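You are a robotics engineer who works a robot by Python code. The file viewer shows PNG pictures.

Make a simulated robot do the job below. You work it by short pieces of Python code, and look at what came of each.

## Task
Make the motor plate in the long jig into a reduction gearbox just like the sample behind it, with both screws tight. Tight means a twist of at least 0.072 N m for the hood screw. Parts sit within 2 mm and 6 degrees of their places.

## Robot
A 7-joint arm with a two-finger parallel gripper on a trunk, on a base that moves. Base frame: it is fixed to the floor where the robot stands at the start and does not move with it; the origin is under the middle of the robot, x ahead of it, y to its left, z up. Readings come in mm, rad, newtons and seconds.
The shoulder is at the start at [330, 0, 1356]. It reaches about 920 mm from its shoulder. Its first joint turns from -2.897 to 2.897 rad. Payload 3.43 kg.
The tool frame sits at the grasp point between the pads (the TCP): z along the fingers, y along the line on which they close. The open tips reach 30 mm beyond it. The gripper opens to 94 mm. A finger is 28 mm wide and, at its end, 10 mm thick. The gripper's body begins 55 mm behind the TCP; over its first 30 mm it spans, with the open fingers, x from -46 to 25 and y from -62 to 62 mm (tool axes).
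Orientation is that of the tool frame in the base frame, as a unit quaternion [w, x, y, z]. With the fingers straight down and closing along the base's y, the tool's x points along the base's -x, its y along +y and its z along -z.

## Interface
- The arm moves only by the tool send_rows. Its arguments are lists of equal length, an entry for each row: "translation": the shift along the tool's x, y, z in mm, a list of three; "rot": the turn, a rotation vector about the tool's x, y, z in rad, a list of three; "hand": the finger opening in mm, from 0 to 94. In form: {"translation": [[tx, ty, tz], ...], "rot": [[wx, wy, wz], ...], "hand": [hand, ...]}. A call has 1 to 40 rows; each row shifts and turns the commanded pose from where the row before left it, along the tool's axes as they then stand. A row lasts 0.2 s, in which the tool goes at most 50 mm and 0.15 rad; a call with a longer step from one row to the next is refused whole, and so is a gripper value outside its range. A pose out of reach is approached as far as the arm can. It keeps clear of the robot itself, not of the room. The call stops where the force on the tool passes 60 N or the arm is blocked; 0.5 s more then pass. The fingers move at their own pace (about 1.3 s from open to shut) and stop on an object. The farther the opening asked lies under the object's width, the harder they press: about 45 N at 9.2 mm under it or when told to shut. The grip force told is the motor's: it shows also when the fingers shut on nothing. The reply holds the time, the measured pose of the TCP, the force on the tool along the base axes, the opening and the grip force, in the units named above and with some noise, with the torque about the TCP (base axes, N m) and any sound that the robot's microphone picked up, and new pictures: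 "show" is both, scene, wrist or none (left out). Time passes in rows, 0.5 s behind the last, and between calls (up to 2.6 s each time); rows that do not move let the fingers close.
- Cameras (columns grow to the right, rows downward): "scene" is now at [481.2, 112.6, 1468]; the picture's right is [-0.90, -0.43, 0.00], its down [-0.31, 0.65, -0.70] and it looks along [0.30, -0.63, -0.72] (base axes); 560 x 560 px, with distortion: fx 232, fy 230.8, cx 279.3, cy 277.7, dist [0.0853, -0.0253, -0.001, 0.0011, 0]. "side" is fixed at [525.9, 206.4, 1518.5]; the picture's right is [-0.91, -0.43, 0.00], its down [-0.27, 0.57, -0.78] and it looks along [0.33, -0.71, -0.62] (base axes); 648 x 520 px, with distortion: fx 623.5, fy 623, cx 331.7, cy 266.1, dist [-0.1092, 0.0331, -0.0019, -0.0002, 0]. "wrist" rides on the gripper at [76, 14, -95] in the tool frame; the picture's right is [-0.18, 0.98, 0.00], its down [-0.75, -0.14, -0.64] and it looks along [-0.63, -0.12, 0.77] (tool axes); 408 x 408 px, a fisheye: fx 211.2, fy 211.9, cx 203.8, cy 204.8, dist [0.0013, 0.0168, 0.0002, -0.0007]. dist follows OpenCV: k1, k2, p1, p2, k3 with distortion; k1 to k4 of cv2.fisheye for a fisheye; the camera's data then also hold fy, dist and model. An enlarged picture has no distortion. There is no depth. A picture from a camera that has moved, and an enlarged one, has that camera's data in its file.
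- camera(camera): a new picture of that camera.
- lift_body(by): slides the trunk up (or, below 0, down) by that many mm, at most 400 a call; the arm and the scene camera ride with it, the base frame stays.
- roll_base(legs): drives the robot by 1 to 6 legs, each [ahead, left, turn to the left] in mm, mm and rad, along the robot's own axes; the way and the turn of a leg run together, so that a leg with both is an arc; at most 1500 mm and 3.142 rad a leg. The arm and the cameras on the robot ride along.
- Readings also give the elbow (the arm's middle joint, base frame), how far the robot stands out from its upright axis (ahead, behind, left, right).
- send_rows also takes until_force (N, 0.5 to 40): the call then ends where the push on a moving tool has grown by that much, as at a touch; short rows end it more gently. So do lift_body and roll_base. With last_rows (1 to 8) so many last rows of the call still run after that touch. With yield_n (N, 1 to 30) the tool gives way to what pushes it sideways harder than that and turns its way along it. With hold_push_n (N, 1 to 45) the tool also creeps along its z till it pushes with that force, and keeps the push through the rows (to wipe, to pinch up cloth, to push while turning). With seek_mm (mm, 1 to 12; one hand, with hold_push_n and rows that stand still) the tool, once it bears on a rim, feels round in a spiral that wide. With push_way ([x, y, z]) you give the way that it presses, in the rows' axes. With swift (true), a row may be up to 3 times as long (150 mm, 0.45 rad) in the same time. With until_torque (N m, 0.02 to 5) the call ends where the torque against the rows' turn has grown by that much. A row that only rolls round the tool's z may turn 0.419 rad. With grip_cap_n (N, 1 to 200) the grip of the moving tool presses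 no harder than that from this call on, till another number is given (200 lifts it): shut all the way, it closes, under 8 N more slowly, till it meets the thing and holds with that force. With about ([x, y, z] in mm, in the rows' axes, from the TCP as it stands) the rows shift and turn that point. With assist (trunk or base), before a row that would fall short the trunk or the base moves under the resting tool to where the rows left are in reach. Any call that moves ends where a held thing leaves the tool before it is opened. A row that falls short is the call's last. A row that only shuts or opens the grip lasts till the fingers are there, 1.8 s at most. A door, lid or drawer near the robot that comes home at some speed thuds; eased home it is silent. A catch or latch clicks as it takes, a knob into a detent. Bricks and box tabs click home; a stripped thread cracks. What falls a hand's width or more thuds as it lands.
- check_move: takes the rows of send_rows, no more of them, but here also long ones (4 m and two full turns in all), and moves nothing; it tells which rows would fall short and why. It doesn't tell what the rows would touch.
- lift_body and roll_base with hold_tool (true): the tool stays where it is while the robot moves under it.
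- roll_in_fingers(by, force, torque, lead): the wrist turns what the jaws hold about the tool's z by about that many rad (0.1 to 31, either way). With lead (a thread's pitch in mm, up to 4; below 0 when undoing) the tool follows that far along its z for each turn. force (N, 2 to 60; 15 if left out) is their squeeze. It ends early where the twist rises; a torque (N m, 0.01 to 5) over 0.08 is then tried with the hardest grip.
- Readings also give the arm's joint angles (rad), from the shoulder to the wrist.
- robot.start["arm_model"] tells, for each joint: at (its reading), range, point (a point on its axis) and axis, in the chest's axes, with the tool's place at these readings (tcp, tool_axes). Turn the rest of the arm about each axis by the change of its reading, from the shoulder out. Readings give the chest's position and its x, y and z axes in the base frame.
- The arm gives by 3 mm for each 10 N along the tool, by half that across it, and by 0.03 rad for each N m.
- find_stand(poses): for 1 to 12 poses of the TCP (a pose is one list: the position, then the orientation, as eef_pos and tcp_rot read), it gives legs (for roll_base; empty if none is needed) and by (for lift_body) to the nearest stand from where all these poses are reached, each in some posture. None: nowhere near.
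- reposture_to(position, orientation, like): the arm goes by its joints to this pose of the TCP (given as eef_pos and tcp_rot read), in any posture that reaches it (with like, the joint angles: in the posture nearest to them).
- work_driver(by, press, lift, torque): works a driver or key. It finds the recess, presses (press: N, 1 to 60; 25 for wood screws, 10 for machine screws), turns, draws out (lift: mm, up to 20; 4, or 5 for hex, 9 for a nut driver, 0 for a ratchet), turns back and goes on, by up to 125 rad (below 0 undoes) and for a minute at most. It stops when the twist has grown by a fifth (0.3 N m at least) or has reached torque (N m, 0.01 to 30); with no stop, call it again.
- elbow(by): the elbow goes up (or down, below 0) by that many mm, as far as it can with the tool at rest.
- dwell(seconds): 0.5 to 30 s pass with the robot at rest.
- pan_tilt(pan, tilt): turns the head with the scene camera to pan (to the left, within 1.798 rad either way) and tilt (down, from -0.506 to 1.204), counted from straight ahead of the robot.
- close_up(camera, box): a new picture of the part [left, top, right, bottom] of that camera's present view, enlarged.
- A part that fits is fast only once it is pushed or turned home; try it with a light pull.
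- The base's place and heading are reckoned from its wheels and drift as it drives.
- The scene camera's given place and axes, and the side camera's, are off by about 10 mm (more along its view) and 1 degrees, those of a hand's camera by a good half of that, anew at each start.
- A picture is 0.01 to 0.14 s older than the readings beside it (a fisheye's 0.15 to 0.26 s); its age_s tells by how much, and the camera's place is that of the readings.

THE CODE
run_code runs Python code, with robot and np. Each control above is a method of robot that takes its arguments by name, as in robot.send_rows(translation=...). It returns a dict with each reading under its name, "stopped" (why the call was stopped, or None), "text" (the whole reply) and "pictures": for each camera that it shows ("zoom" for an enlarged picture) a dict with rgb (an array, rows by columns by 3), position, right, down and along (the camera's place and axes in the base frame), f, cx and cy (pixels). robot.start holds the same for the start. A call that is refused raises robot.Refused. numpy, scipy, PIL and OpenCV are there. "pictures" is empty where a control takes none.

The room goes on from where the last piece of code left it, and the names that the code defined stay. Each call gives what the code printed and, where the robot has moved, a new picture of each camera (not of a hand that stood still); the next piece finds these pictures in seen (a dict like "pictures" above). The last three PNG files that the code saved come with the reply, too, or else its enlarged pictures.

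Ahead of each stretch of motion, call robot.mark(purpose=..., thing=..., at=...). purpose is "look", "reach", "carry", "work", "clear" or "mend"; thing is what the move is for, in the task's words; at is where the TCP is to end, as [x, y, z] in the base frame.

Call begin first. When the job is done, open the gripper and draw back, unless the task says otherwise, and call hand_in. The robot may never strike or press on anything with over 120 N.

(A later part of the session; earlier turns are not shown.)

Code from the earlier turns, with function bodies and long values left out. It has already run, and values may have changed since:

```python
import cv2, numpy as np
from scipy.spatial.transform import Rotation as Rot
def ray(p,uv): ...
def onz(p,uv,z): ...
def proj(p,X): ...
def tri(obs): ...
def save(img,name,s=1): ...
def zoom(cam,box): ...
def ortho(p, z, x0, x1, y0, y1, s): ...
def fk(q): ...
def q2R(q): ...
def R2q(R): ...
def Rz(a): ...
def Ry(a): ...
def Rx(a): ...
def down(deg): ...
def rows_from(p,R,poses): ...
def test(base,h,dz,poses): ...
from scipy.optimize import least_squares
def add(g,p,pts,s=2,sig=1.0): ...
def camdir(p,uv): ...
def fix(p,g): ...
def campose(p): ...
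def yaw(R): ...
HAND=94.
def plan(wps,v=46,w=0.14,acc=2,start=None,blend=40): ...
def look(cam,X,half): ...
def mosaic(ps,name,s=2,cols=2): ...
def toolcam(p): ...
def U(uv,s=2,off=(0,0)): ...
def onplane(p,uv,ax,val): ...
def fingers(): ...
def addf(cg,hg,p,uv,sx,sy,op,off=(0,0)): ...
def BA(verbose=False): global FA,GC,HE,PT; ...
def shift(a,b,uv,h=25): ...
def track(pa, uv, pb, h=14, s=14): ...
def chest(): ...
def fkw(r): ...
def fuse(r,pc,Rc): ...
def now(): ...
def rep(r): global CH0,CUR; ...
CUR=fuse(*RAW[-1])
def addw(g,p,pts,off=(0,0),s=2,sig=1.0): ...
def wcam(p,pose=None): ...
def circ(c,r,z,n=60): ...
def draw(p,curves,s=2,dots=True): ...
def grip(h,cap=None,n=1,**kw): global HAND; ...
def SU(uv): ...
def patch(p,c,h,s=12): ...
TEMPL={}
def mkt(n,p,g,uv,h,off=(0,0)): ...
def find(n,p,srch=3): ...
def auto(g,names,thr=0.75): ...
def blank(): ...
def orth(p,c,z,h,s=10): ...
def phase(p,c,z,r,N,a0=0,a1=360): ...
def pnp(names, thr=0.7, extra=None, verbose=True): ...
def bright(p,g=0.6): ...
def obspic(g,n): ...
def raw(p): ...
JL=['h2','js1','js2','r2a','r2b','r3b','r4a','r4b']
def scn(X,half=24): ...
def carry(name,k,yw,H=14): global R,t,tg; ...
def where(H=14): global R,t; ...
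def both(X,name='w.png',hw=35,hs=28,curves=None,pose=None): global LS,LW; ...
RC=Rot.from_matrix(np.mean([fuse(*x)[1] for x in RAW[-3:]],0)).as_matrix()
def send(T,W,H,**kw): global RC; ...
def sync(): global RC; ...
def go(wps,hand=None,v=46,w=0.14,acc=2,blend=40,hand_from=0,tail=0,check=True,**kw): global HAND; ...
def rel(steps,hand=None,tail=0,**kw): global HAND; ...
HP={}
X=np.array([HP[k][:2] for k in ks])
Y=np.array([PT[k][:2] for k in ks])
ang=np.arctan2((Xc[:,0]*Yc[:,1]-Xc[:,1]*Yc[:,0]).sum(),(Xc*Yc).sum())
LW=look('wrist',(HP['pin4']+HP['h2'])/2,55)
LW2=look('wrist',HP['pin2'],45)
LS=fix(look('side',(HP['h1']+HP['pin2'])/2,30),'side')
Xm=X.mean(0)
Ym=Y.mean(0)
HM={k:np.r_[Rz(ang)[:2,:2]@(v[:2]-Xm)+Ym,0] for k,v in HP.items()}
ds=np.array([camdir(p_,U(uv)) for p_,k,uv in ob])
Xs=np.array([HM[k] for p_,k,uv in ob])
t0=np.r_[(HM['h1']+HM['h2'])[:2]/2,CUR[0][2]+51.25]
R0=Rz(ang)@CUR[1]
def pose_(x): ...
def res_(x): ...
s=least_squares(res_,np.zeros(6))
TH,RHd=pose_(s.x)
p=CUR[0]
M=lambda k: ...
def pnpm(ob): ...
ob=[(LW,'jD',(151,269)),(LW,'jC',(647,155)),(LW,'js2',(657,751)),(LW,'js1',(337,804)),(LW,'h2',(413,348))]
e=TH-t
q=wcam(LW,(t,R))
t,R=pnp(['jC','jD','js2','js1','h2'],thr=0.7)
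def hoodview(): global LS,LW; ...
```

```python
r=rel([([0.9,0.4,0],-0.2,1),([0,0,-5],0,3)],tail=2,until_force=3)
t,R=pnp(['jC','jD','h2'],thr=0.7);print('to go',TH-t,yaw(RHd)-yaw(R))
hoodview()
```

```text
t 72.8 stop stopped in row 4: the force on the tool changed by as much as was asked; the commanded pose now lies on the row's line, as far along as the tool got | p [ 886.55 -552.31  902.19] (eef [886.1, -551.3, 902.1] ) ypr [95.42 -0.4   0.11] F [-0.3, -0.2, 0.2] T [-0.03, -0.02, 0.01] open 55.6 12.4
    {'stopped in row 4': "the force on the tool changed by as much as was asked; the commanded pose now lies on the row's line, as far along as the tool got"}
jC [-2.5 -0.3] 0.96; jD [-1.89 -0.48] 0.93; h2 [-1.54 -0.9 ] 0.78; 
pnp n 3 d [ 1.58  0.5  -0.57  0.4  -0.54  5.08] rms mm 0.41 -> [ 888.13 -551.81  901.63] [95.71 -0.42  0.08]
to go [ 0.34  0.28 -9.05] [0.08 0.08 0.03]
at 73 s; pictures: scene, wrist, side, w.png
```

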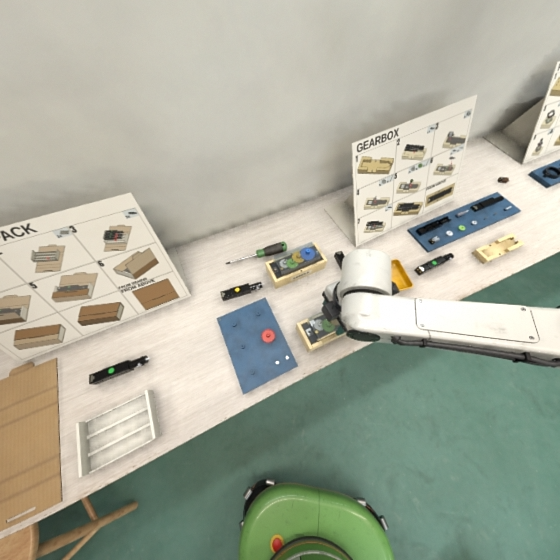

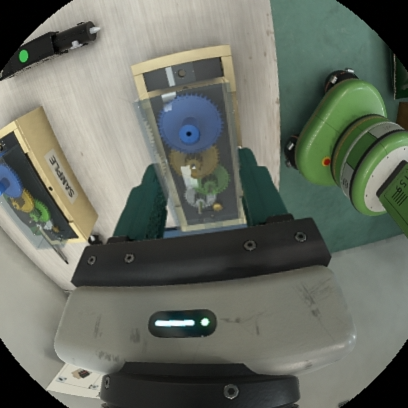

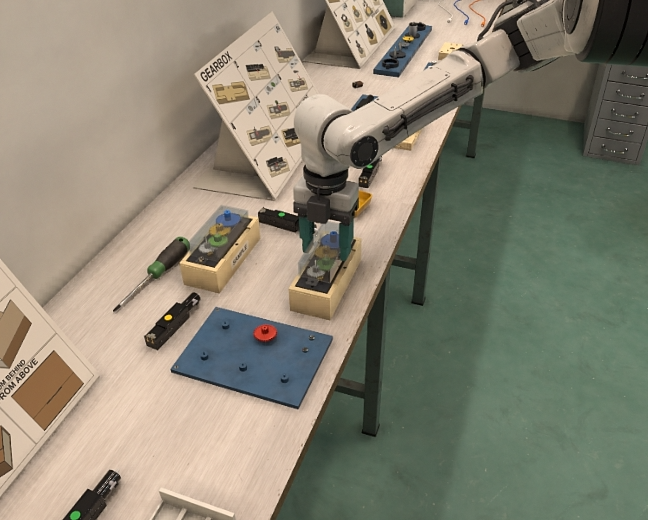

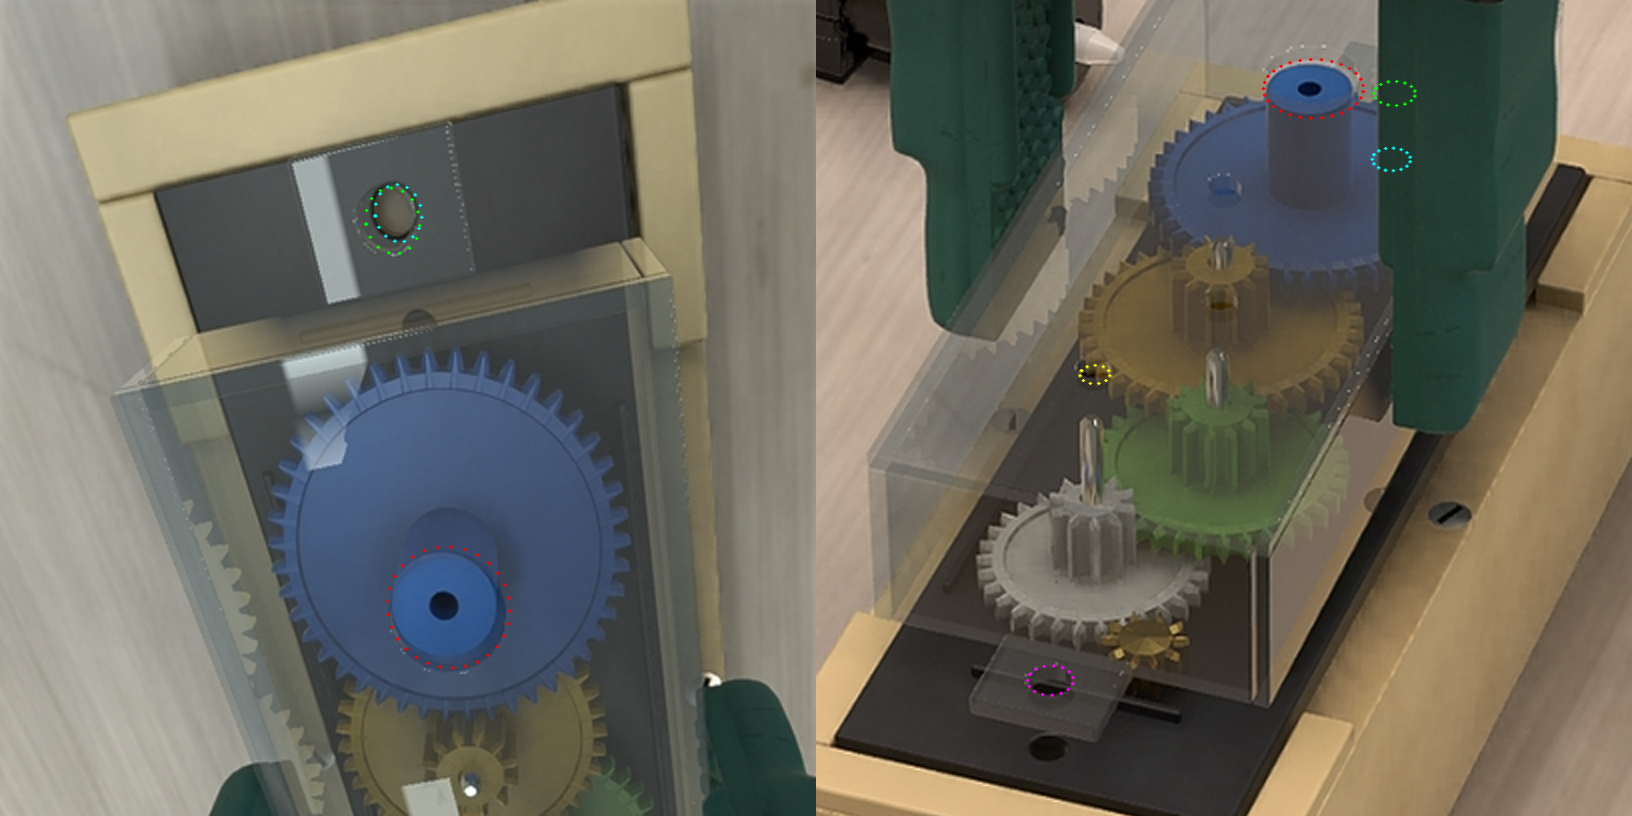

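```python
def stretch(p,lo=1,hi=99):
    a=p['rgb'].astype(float);l,h=np.percentile(a,[lo,hi]);q=dict(p);q['rgb']=np.clip((a-l)/(h-l)*255,0,255).astype(np.uint8);return q
c=np.r_[PT['pin4'][:2],887.5]
A=wcam(look('wrist',c,20),(t,R));B=fix(look('side',c,14),'side')
mosaic([draw(stretch(A),[]),draw(stretch(B),[])[112:928,240:1056]],'w.png',1)
```

```text
at 73 s; pictures: w.png
```

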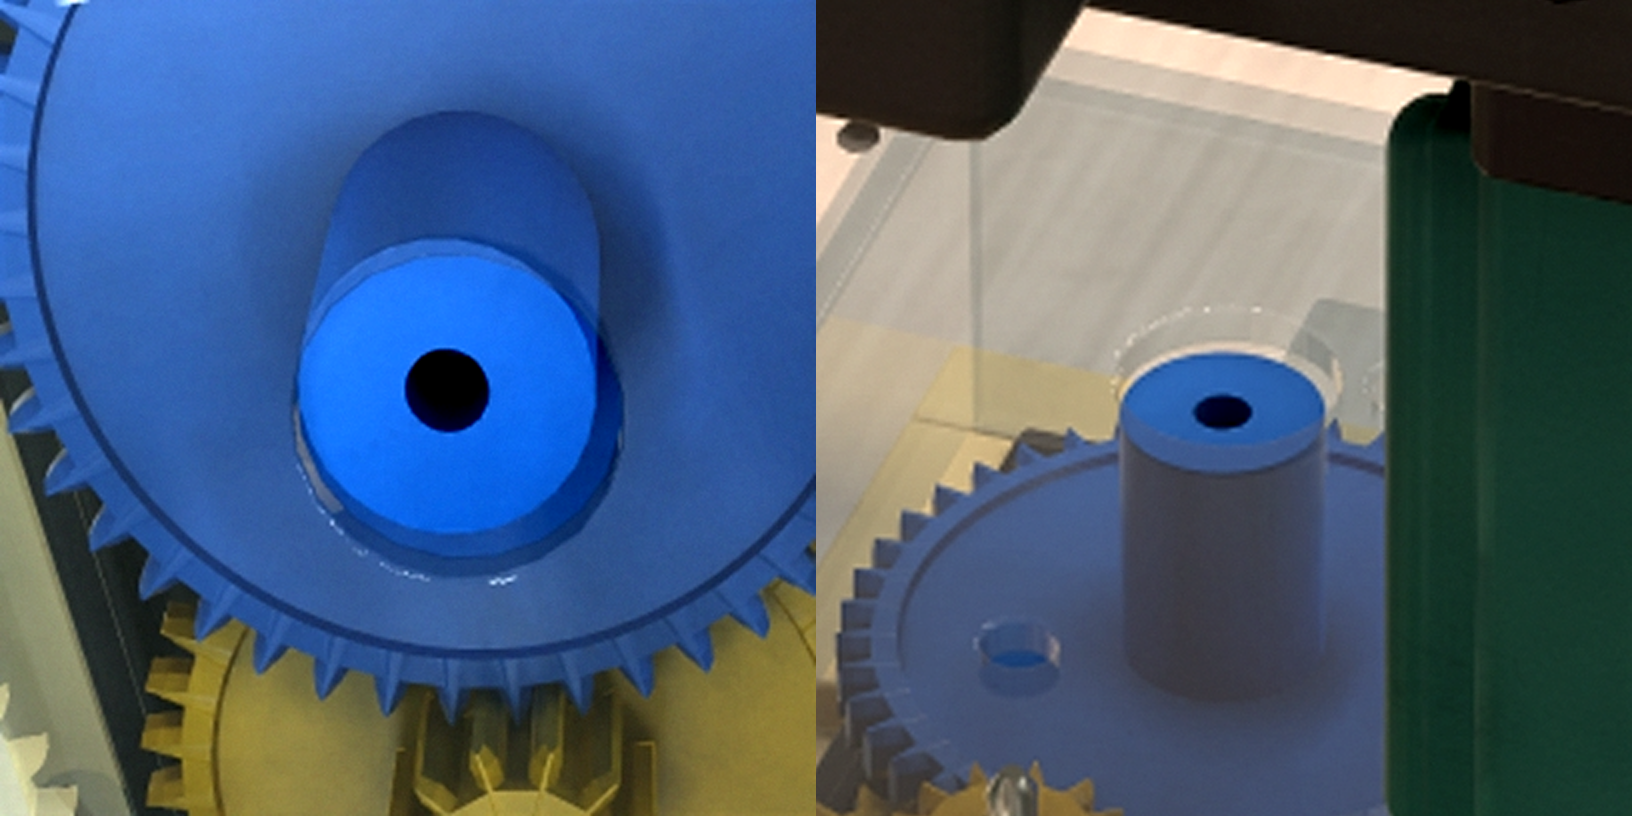

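```python
def about(c,rv,d=(0,0,0)):
    Q=Rot.from_rotvec(rv).as_matrix();return np.array(c)+Q@(CUR[0]-c)+d,Q@RC
uu=np.array([0.9956,0.094,0]);vv=np.array([-0.094,0.9956,0])
r=go([about(c+(CUR[0]-t),uu*np.radians(1.3),[0.5,0.1,0])],acc=1,tail=2)
t,R=pnp(['jC','jD','h2'],thr=0.7);print('to go',TH-t,yaw(RHd)-yaw(R))
A=wcam(look('wrist',c,20),(t,R));B=fix(look('side',PT['sh2']+[0,0,15],42),'side')
mosaic([draw(stretch(A),[]),draw(stretch(B),[])[112:928,240:1056]],'w.png',1)
```

```text
t 73.9 stop None | p [ 886.85 -551.78  902.38] (eef [886.6, -551.2, 902.6] ) ypr [95.42 -1.64  0.19] F [-0.3, 1.1, -1.0] T [0.01, 0.0, -0.01] open 55.6 12.3
    {'mean force': [-0.34, -0.07, -0.78]}
jC [-2.57  0.3 ] 0.96; jD [-2.02  0.21] 0.93; h2 [-1.64 -0.31] 0.73; 
pnp n 3 d [ 1.74 -0.11 -0.48  0.28 -0.58  4.11] rms mm 0.42 -> [ 888.6  -551.89  901.9 ] [95.65 -1.65  0.16]
to go [-0.12  0.36 -9.32] [ 0.14  1.31 -0.05]
at 74 s; pictures: scene, wrist, side, w.png
```

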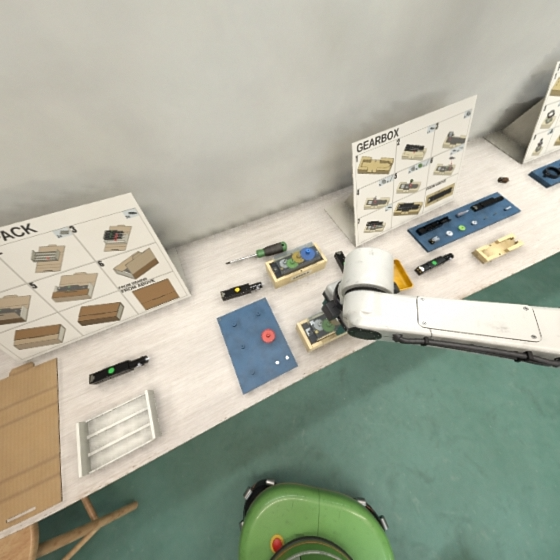

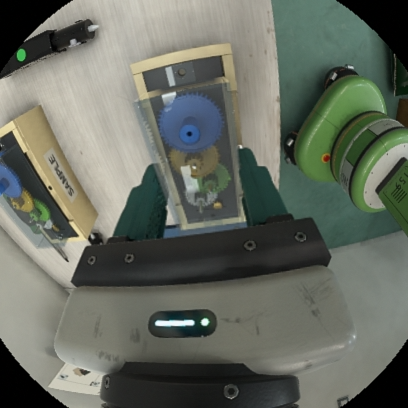

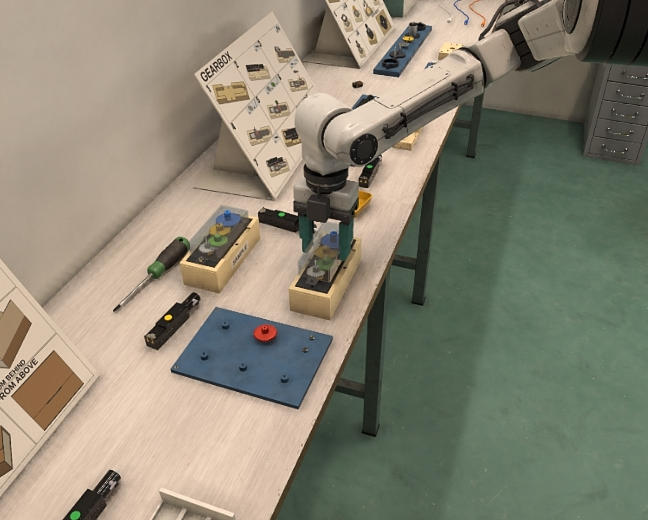

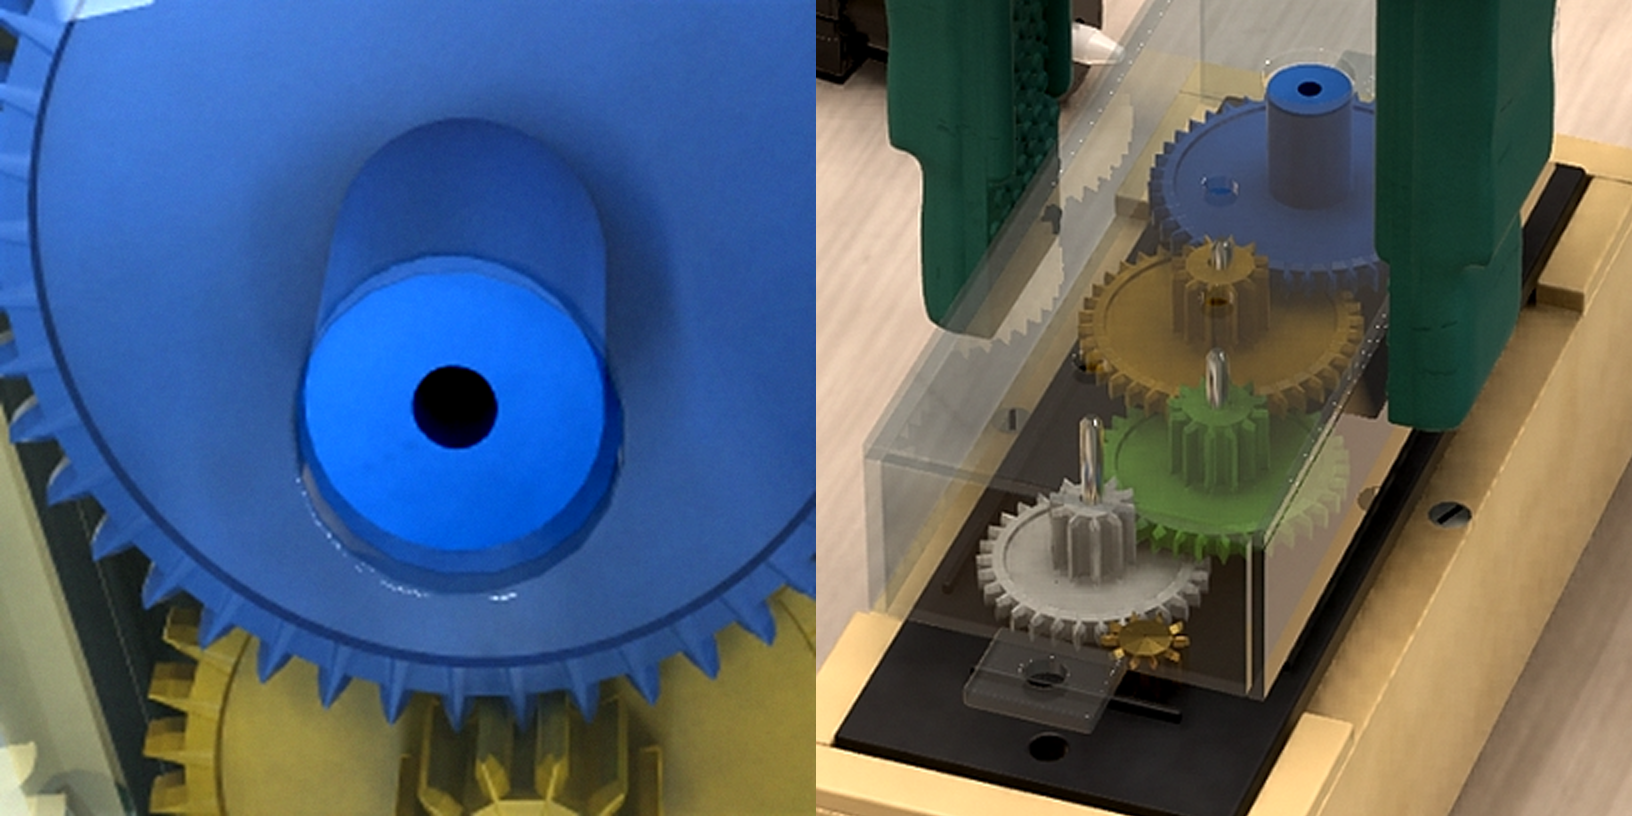

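```python
r=rel([([0,0,-2],0,3),([0,0,-3],0.2,2),([0,0,-7],0,7)],tail=2,until_force=5)
t,R=pnp(['jC','jD','h2'],thr=0.7);print('to go',TH-t,yaw(RHd)-yaw(R))
A=wcam(look('wrist',PT['pin4']-[0,15,10],55),(t,R));B=fix(look('side',PT['sh2']+[0,0,12],42),'side')
cv=[circ(PT['h1'],3.3,854,16),circ(PT['h2'],3.3,854,16),np.array([HM[k] for k in 'ABCD'])]
mosaic([draw(stretch(A),cv),draw(stretch(B),cv)[112:928,240:1056]],'w.png',1)
```

```text
t 76.8 stop stopped in row 12: the force on the tool changed by as much as was asked; the commanded pose now lies on the row's line, as far along as the tool got | p [ 887.41 -551.67  893.83] (eef [887.6, -551.1, 892.9] ) ypr [95.84 -1.45  0.25] F [0.7, -0.4, 1.5] T [-0.08, 0.05, 0.0] open 55.6 12.4
    {'stopped in row 12': "the force on the tool changed by as much as was asked; the commanded pose now lies on the row's line, as far along as the tool got"}
jC [-2.04 -0.31] 0.93; jD [-1.94 -0.54] 0.88; h2 [-1.35 -0.9 ] 0.77; 
pnp n 3 d [ 1.31  0.55  0.08 -0.07 -0.64  4.99] rms mm 0.35 -> [ 888.72 -551.12  893.91] [96.13 -1.45  0.22]
to go [-0.25 -0.41 -1.33] [-0.34  1.11 -0.11]
at 77 s; pictures: scene, wrist, side, w.png
```

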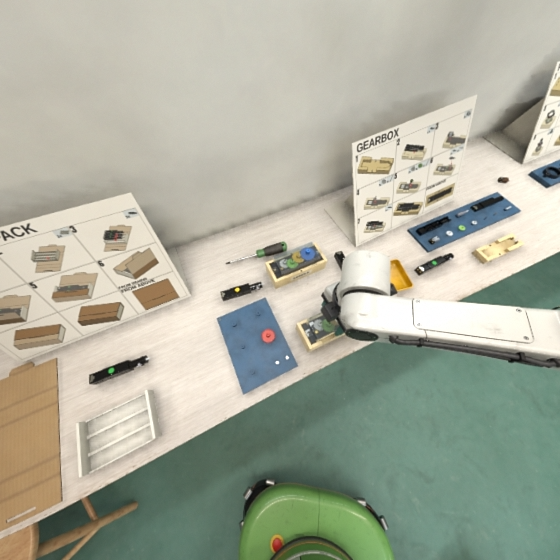

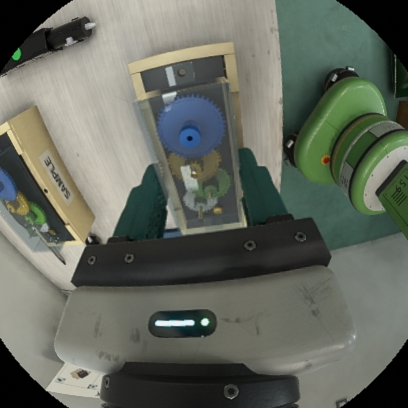

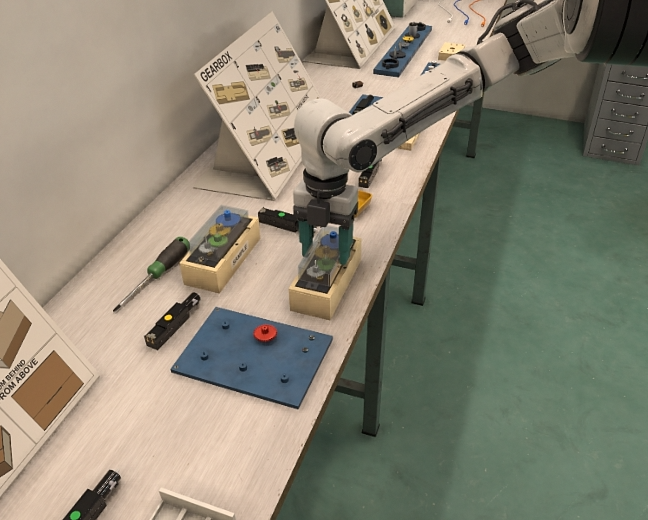

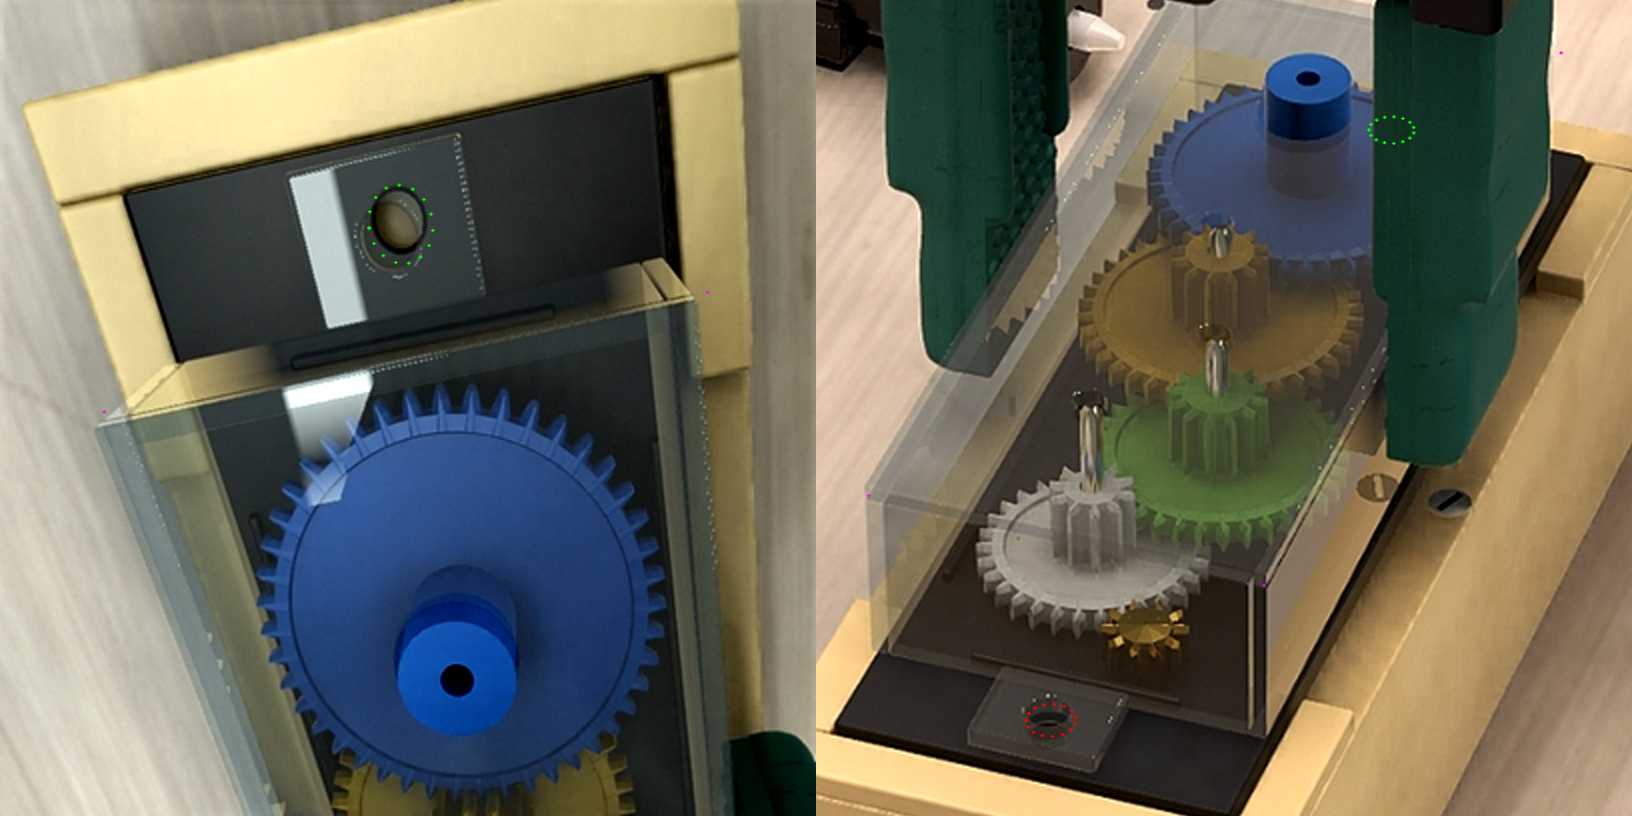

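```python
def hoodfit(ob):
    c0=(HM['h1']+HM['h2'])/2
    def mv(x,X): return c0+x[:3]+Rot.from_rotvec(x[3:]/1000).as_matrix()@(X-c0)
    def res(x): return np.concatenate([np.cross(mv(x,HM[k])-p_['position'],ray(p_,uv)[0]) for p_,k,uv in ob])
    s=least_squares(res,np.zeros(6));print(s.x,np.linalg.norm(s.fun.reshape(-1,3),axis=1))
    for k in ('h1','h2','pin1','pin3','pin4'):print(k,mv(s.x,HM[k])-HM[k])
hoodfit([(A,'D',U((97,428))),(A,'A',U((695,303))),(A,'h2',U((393,238))),(B,'C',SU((866,494))),(B,'B',SU((1265,584))),(B,'h1',SU((1049,716))),(B,'pin1',SU((1090,399))),(B,'pin2',SU((1213,332))),(B,'pin3',SU((1217,220)))])
A1=wcam(look('wrist',PT['h2']+[0,6,0],26),(t,R));B1=fix(look('side',PT['h1']+[0,-15,12],22),'side')
mosaic([draw(bright(A1),[]),draw(bright(B1),[])[112:928,240:1056]],'w.png',1)
```

```text
[  0.33   0.1    2.53 -18.95   0.61   6.65] [0.87 0.75 0.57 0.45 0.86 0.36 0.98 0.75 0.48]
h1 [-0.13  0.04  1.22]
h2 [0.8  0.16 3.85]
pin1 [0.1  0.58 1.84]
pin3 [0.39 0.59 2.65]
pin4 [0.58 0.6  3.19]
at 77 s; pictures: w.png
```

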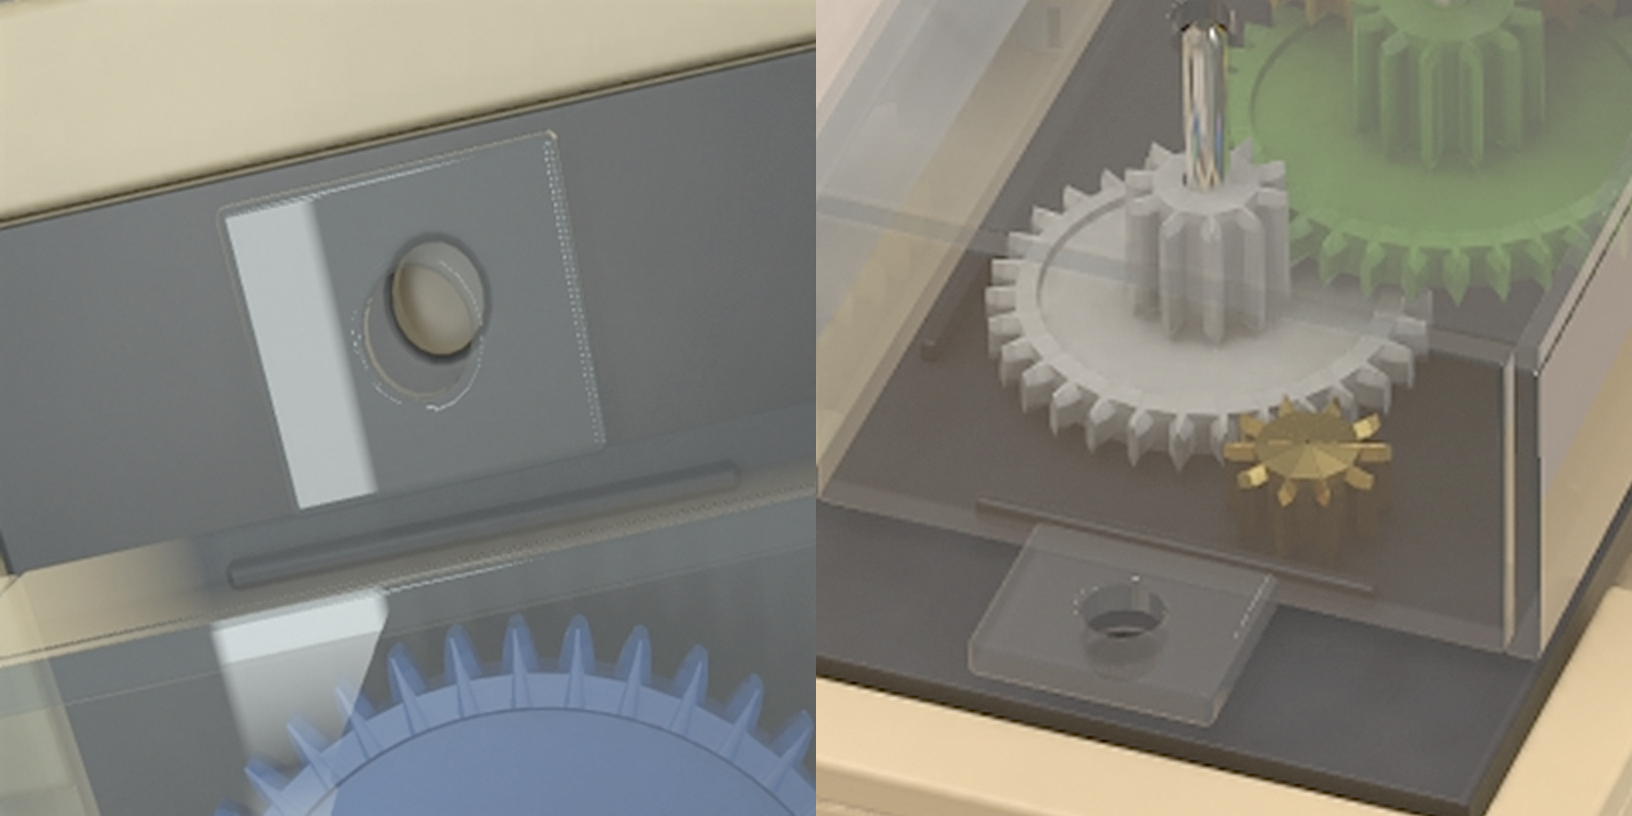

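```python
c=np.r_[PT['pin3'][:2],880]+(CUR[0]-t)
p1,R1=about(c,uu*np.radians(0.8)+[0,0,np.radians(-0.25)],[-0.35,-0.55,0])
T,W=rows_from(CUR[0],RC,[(p1,R1)]+[(p1-[0,0,0.8*k],R1) for k in range(1,7)]+[(p1-[0,0,4.8],R1)]*2)
r=rep(send(T,W,[HAND]*len(T),until_force=6));sync()
t,R=pnp(['jC','jD','h2'],thr=0.7);print('to go',TH-t,yaw(RHd)-yaw(R))
A=wcam(look('wrist',PT['pin4']-[0,15,10],55),(t,R));B=fix(look('side',PT['sh2']+[0,0,12],42),'side')
mosaic([draw(stretch(A),cv),draw(stretch(B),cv)[112:928,240:1056]],'w.png',1)
```

```text
t 78.2 stop stopped in row 5: the force on the tool changed by as much as was asked; the commanded pose now lies on the row's line, as far along as the tool got | p [ 887.42 -551.57  893.62] (eef [887.6, -551.5, 892.6] ) ypr [95.34 -2.25  0.31] F [-0.9, 0.6, 0.6] T [-0.09, 0.01, -0.05] open 55.6 12.4
    {'stopped in row 5': "the force on the tool changed by as much as was asked; the commanded pose now lies on the row's line, as far along as the tool got"}
jC [-1.99  0.22] 0.93; jD [-1.89  0.05] 0.84; h2 [-1.35 -0.3 ] 0.76; 
pnp n 3 d [ 1.36 -0.02  0.06 -0.1  -0.61  4.16] rms mm 0.33 -> [ 888.78 -551.58  893.68] [95.58 -2.25  0.28]
to go [-0.3   0.05 -1.11] [ 0.21  1.91 -0.17]
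at 78 s; pictures: scene, wrist, side, w.png
```

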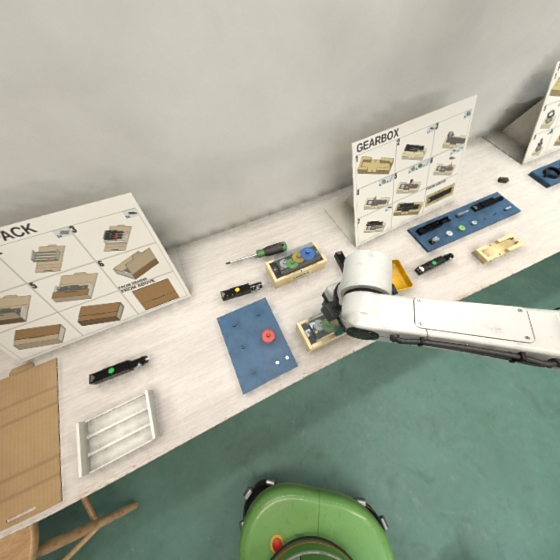

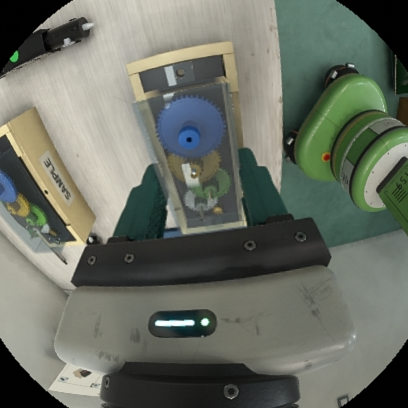

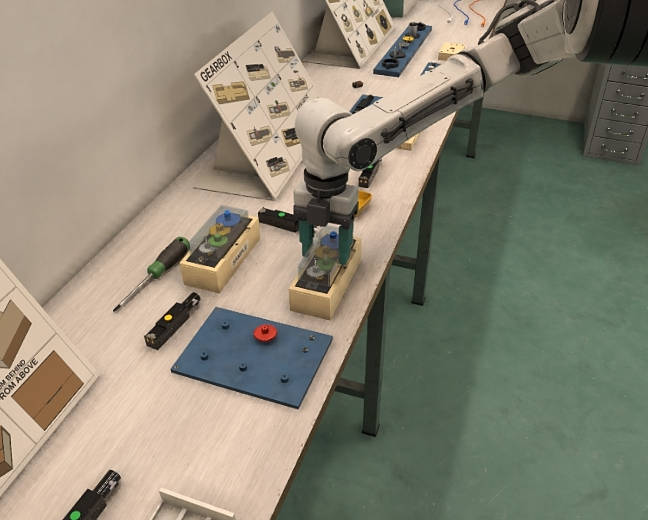

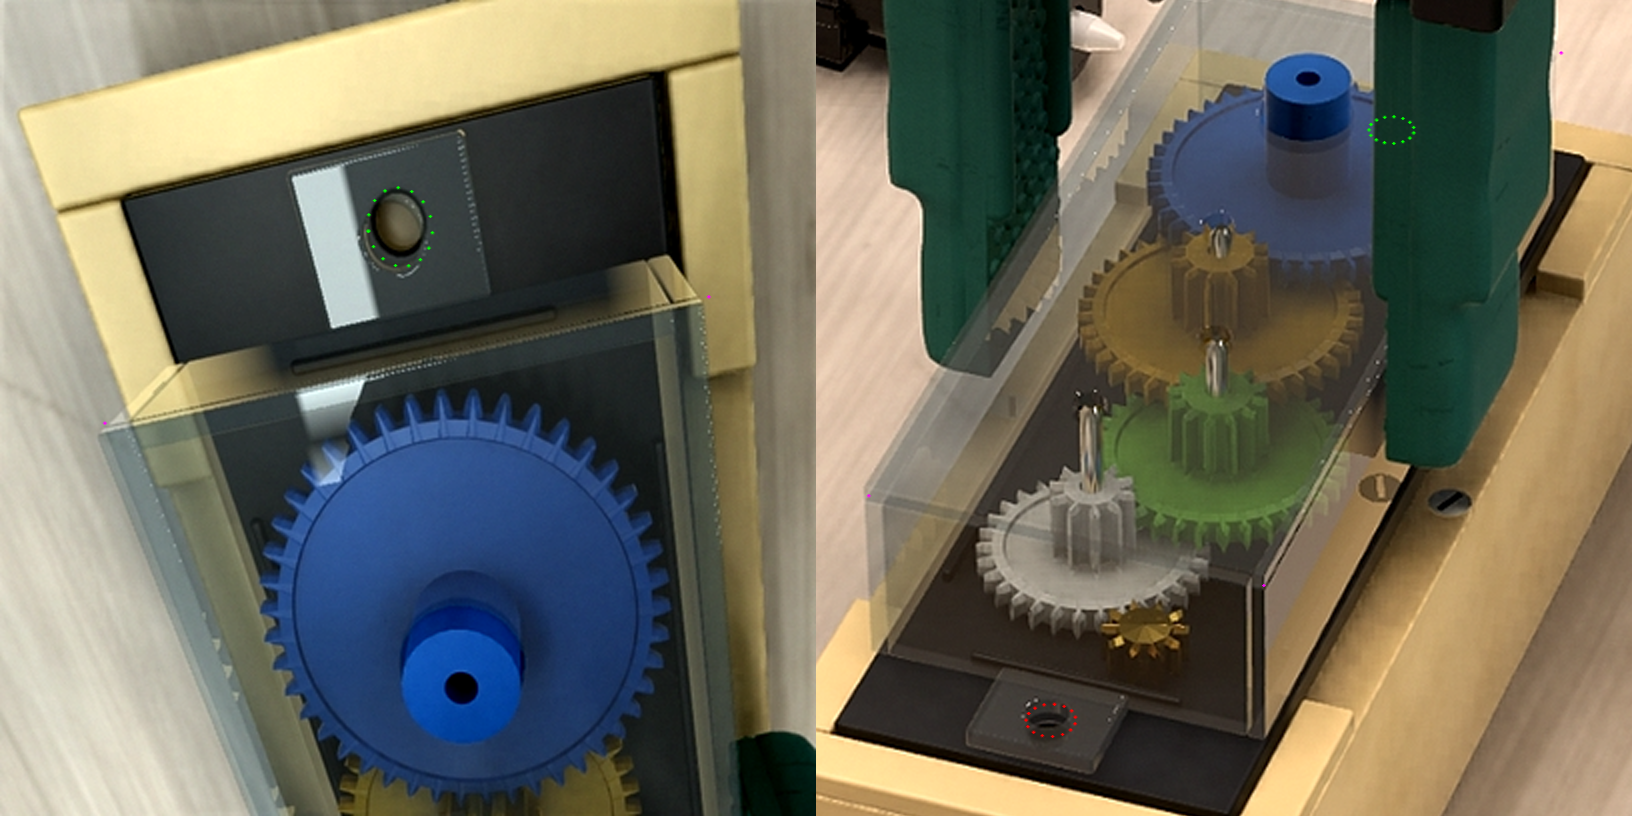

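```python
A1=wcam(look('wrist',PT['h2']+[0,6,0],26),(t,R));B1=fix(look('side',PT['h1']+[0,-15,12],22),'side');A2=wcam(look('wrist',PT['pin2'],26),(t,R));Q=scn(PT['h1']+[0,-15,10],18)
cv2=[circ(PT['h1'],2.6,851,16),circ(PT['h2'],2.6,851,16),np.vstack([circ(PT['h1'],3.2,854,16),circ(PT['h2'],3.2,854,16)]),np.array([HM[k] for k in 'ABCD']),np.array([PT['pin%d'%k] for k in (1,2,3)])]
mosaic([draw(bright(A1),cv2),draw(bright(B1),cv2)[112:928,240:1056],draw(A2,cv2),draw(Q,cv2)[152:968,152:968]],'w.png',1)
```

```text
Traceback (most recent call last):
  File "code55", line 4, in <module>
    mosaic([draw(bright(A1),cv2),draw(bright(B1),cv2)[112:928,240:1056],draw(A2,cv2),draw(Q,cv2)[152:968,152:968]],'w.png',1)
            ~~~~^^^^^^^^^^^^^^^^
  File "code21", line 42, in draw
    im=cv2.resize(p['rgb'],None,fx=s,fy=s,interpolation=cv2.INTER_CUBIC).copy()
       ^^^^^^^^^^
AttributeError: 'list' object has no attribute 'resize'
at 78 s; pictures: 697_zoom.png, 699_zoom.png, 700_zoom.png
```

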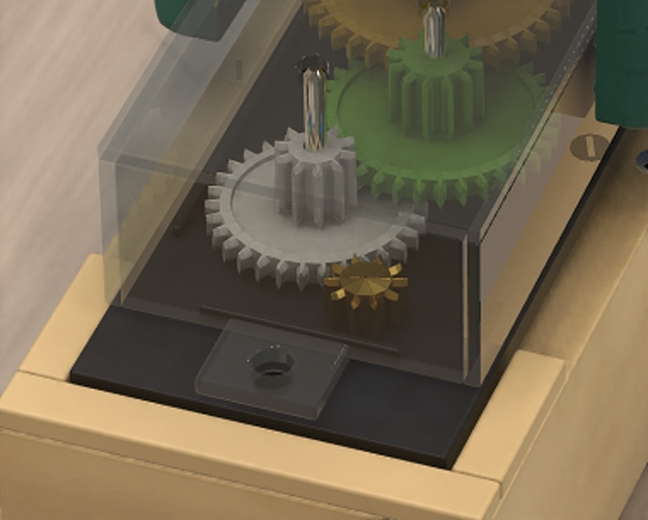

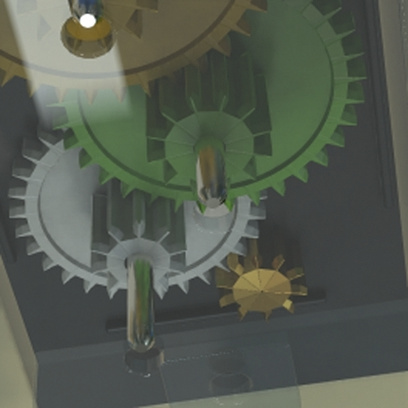

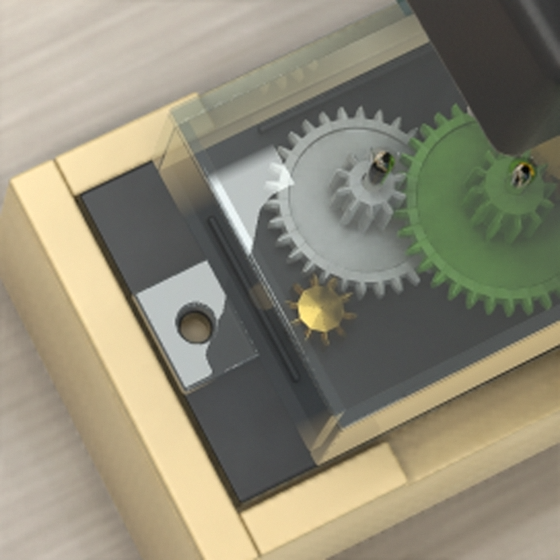

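```python
cvs=cv2
import cv2
mosaic([draw(bright(A1),cvs),draw(bright(B1),cvs)[112:928,240:1056],draw(stretch(A2),cvs),draw(Q,cvs)[152:968,152:968]],'w.png',1)
```

```text
at 78 s; pictures: w.png
```

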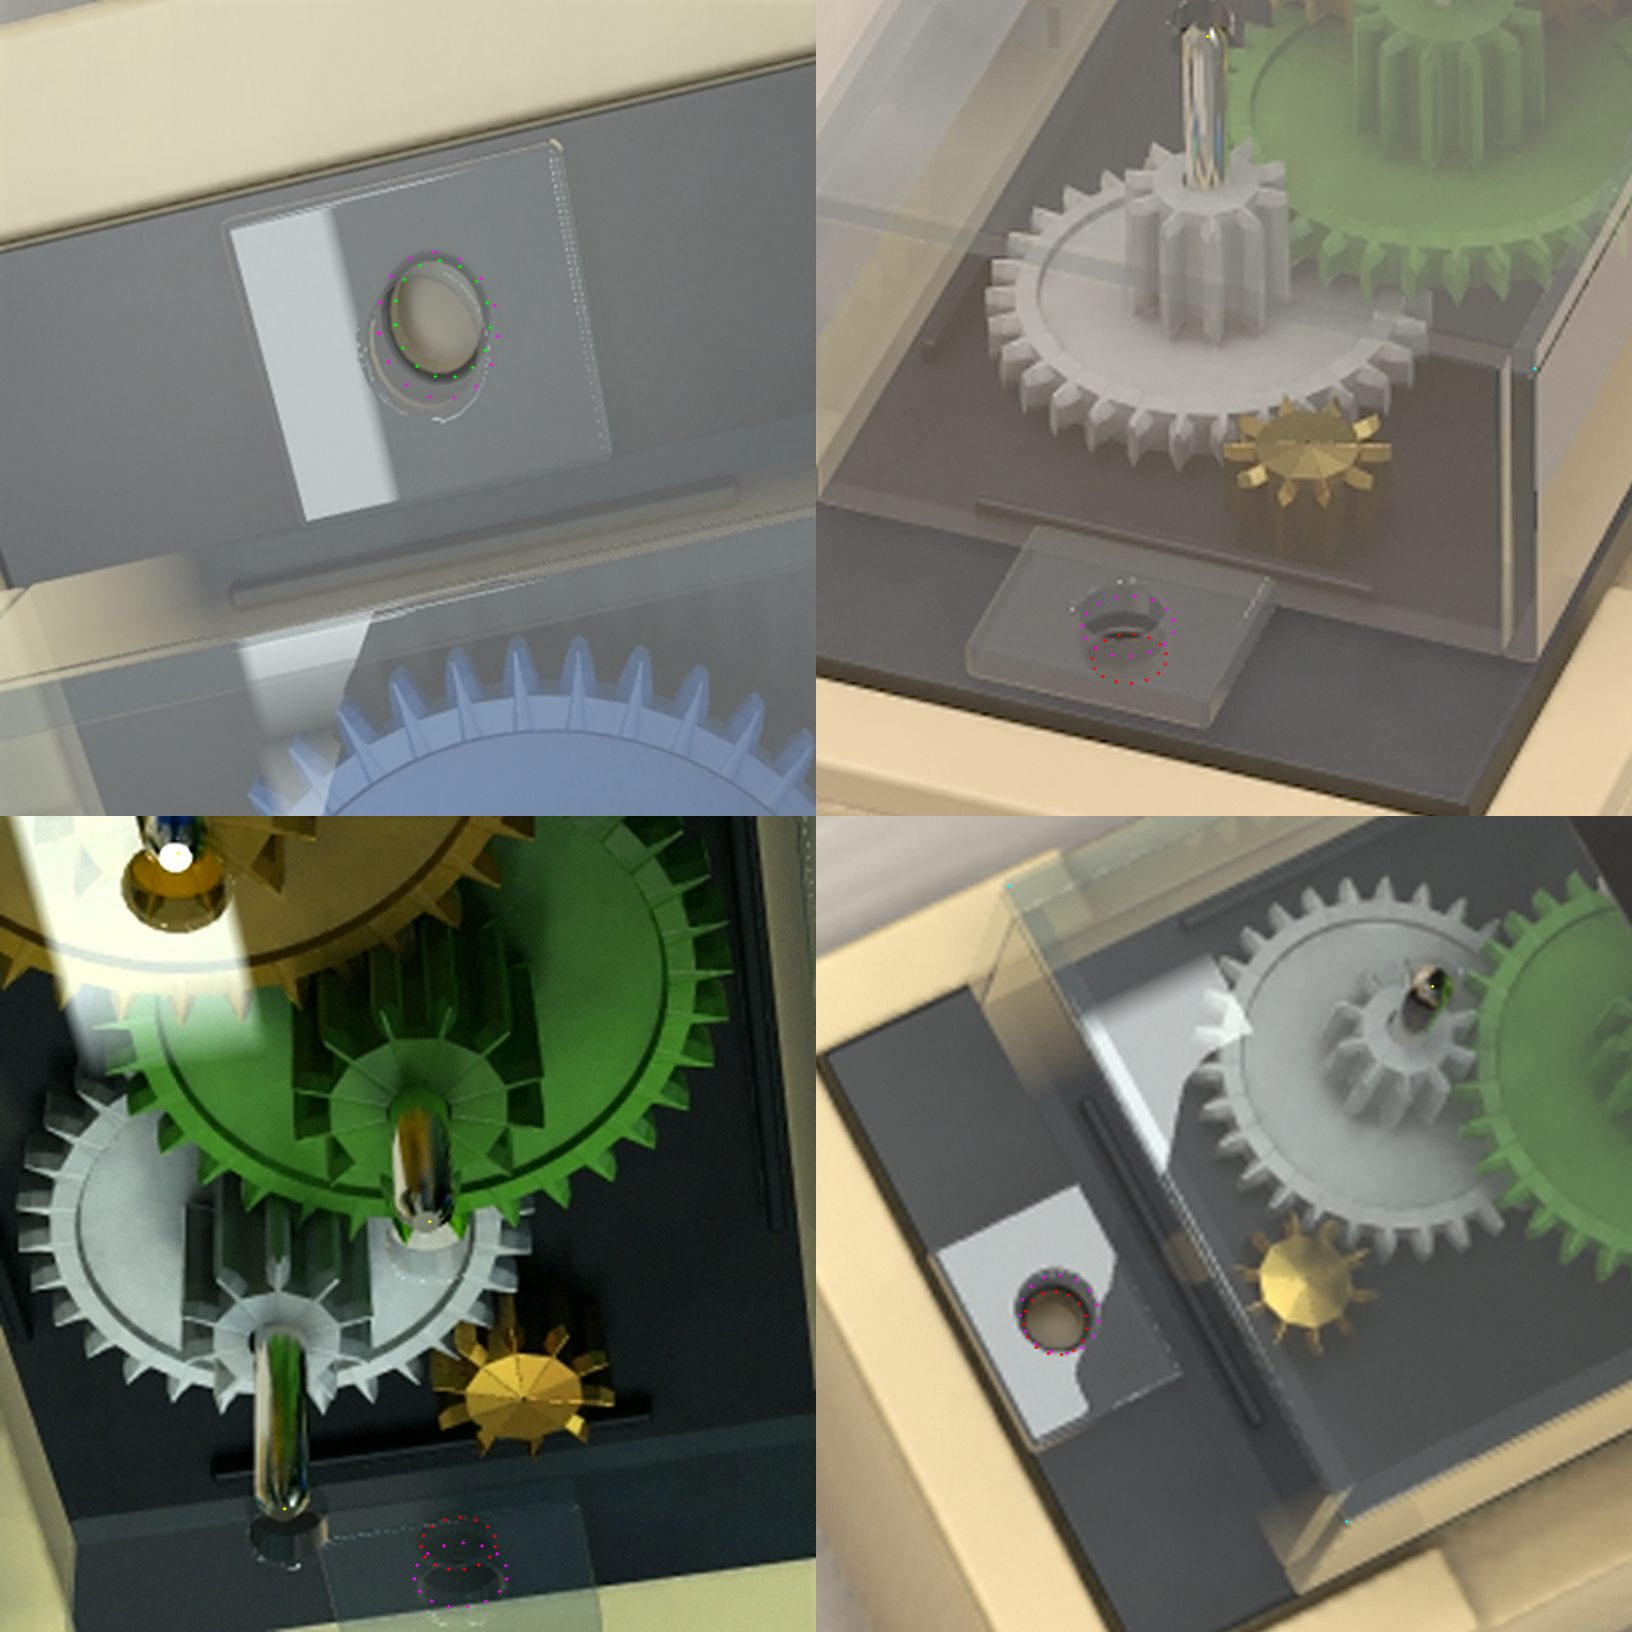

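```python
robot.mark(purpose='work',thing='hood',at=list(TH))
r=rel([([-0.5,-0.9,0],0,3)],tail=6,hold_push_n=5)
t,R=pnp(['jC','jD','h2'],thr=0.7);print('to go',TH-t,yaw(RHd)-yaw(R))
A1=wcam(look('wrist',PT['h2']+[0,6,0],26),(t,R));B1=fix(look('side',PT['h1']+[0,-15,12],22),'side')
mosaic([draw(bright(A1),cvs),draw(bright(B1),cvs)[62:878,240:1056]],'w.png',1)
```

```text
t 80.2 stop None | p [ 886.9  -552.39  891.87] (eef [886.7, -552.8, 891.1] ) ypr [95.35 -2.41  0.4 ] F [0.3, -0.2, 3.8] T [-0.03, 0.08, -0.03] open 55.6 12.3
    {'mean force': [-0.11, 0.17, 4.37]}
jC [-1.96  0.43] 0.93; jD [-1.87  0.34] 0.80; h2 [-1.58 -0.06] 0.61; 
pnp n 2 d [ 1.75 -0.4  -0.1   0.04 -0.18  1.82] rms mm 0.03 -> [ 888.65 -552.78  891.78] [95.45 -2.42  0.39]
to go [-0.17  1.25  0.8 ] [ 0.34  2.08 -0.29]
at 80 s; pictures: scene, wrist, side, w.png
```

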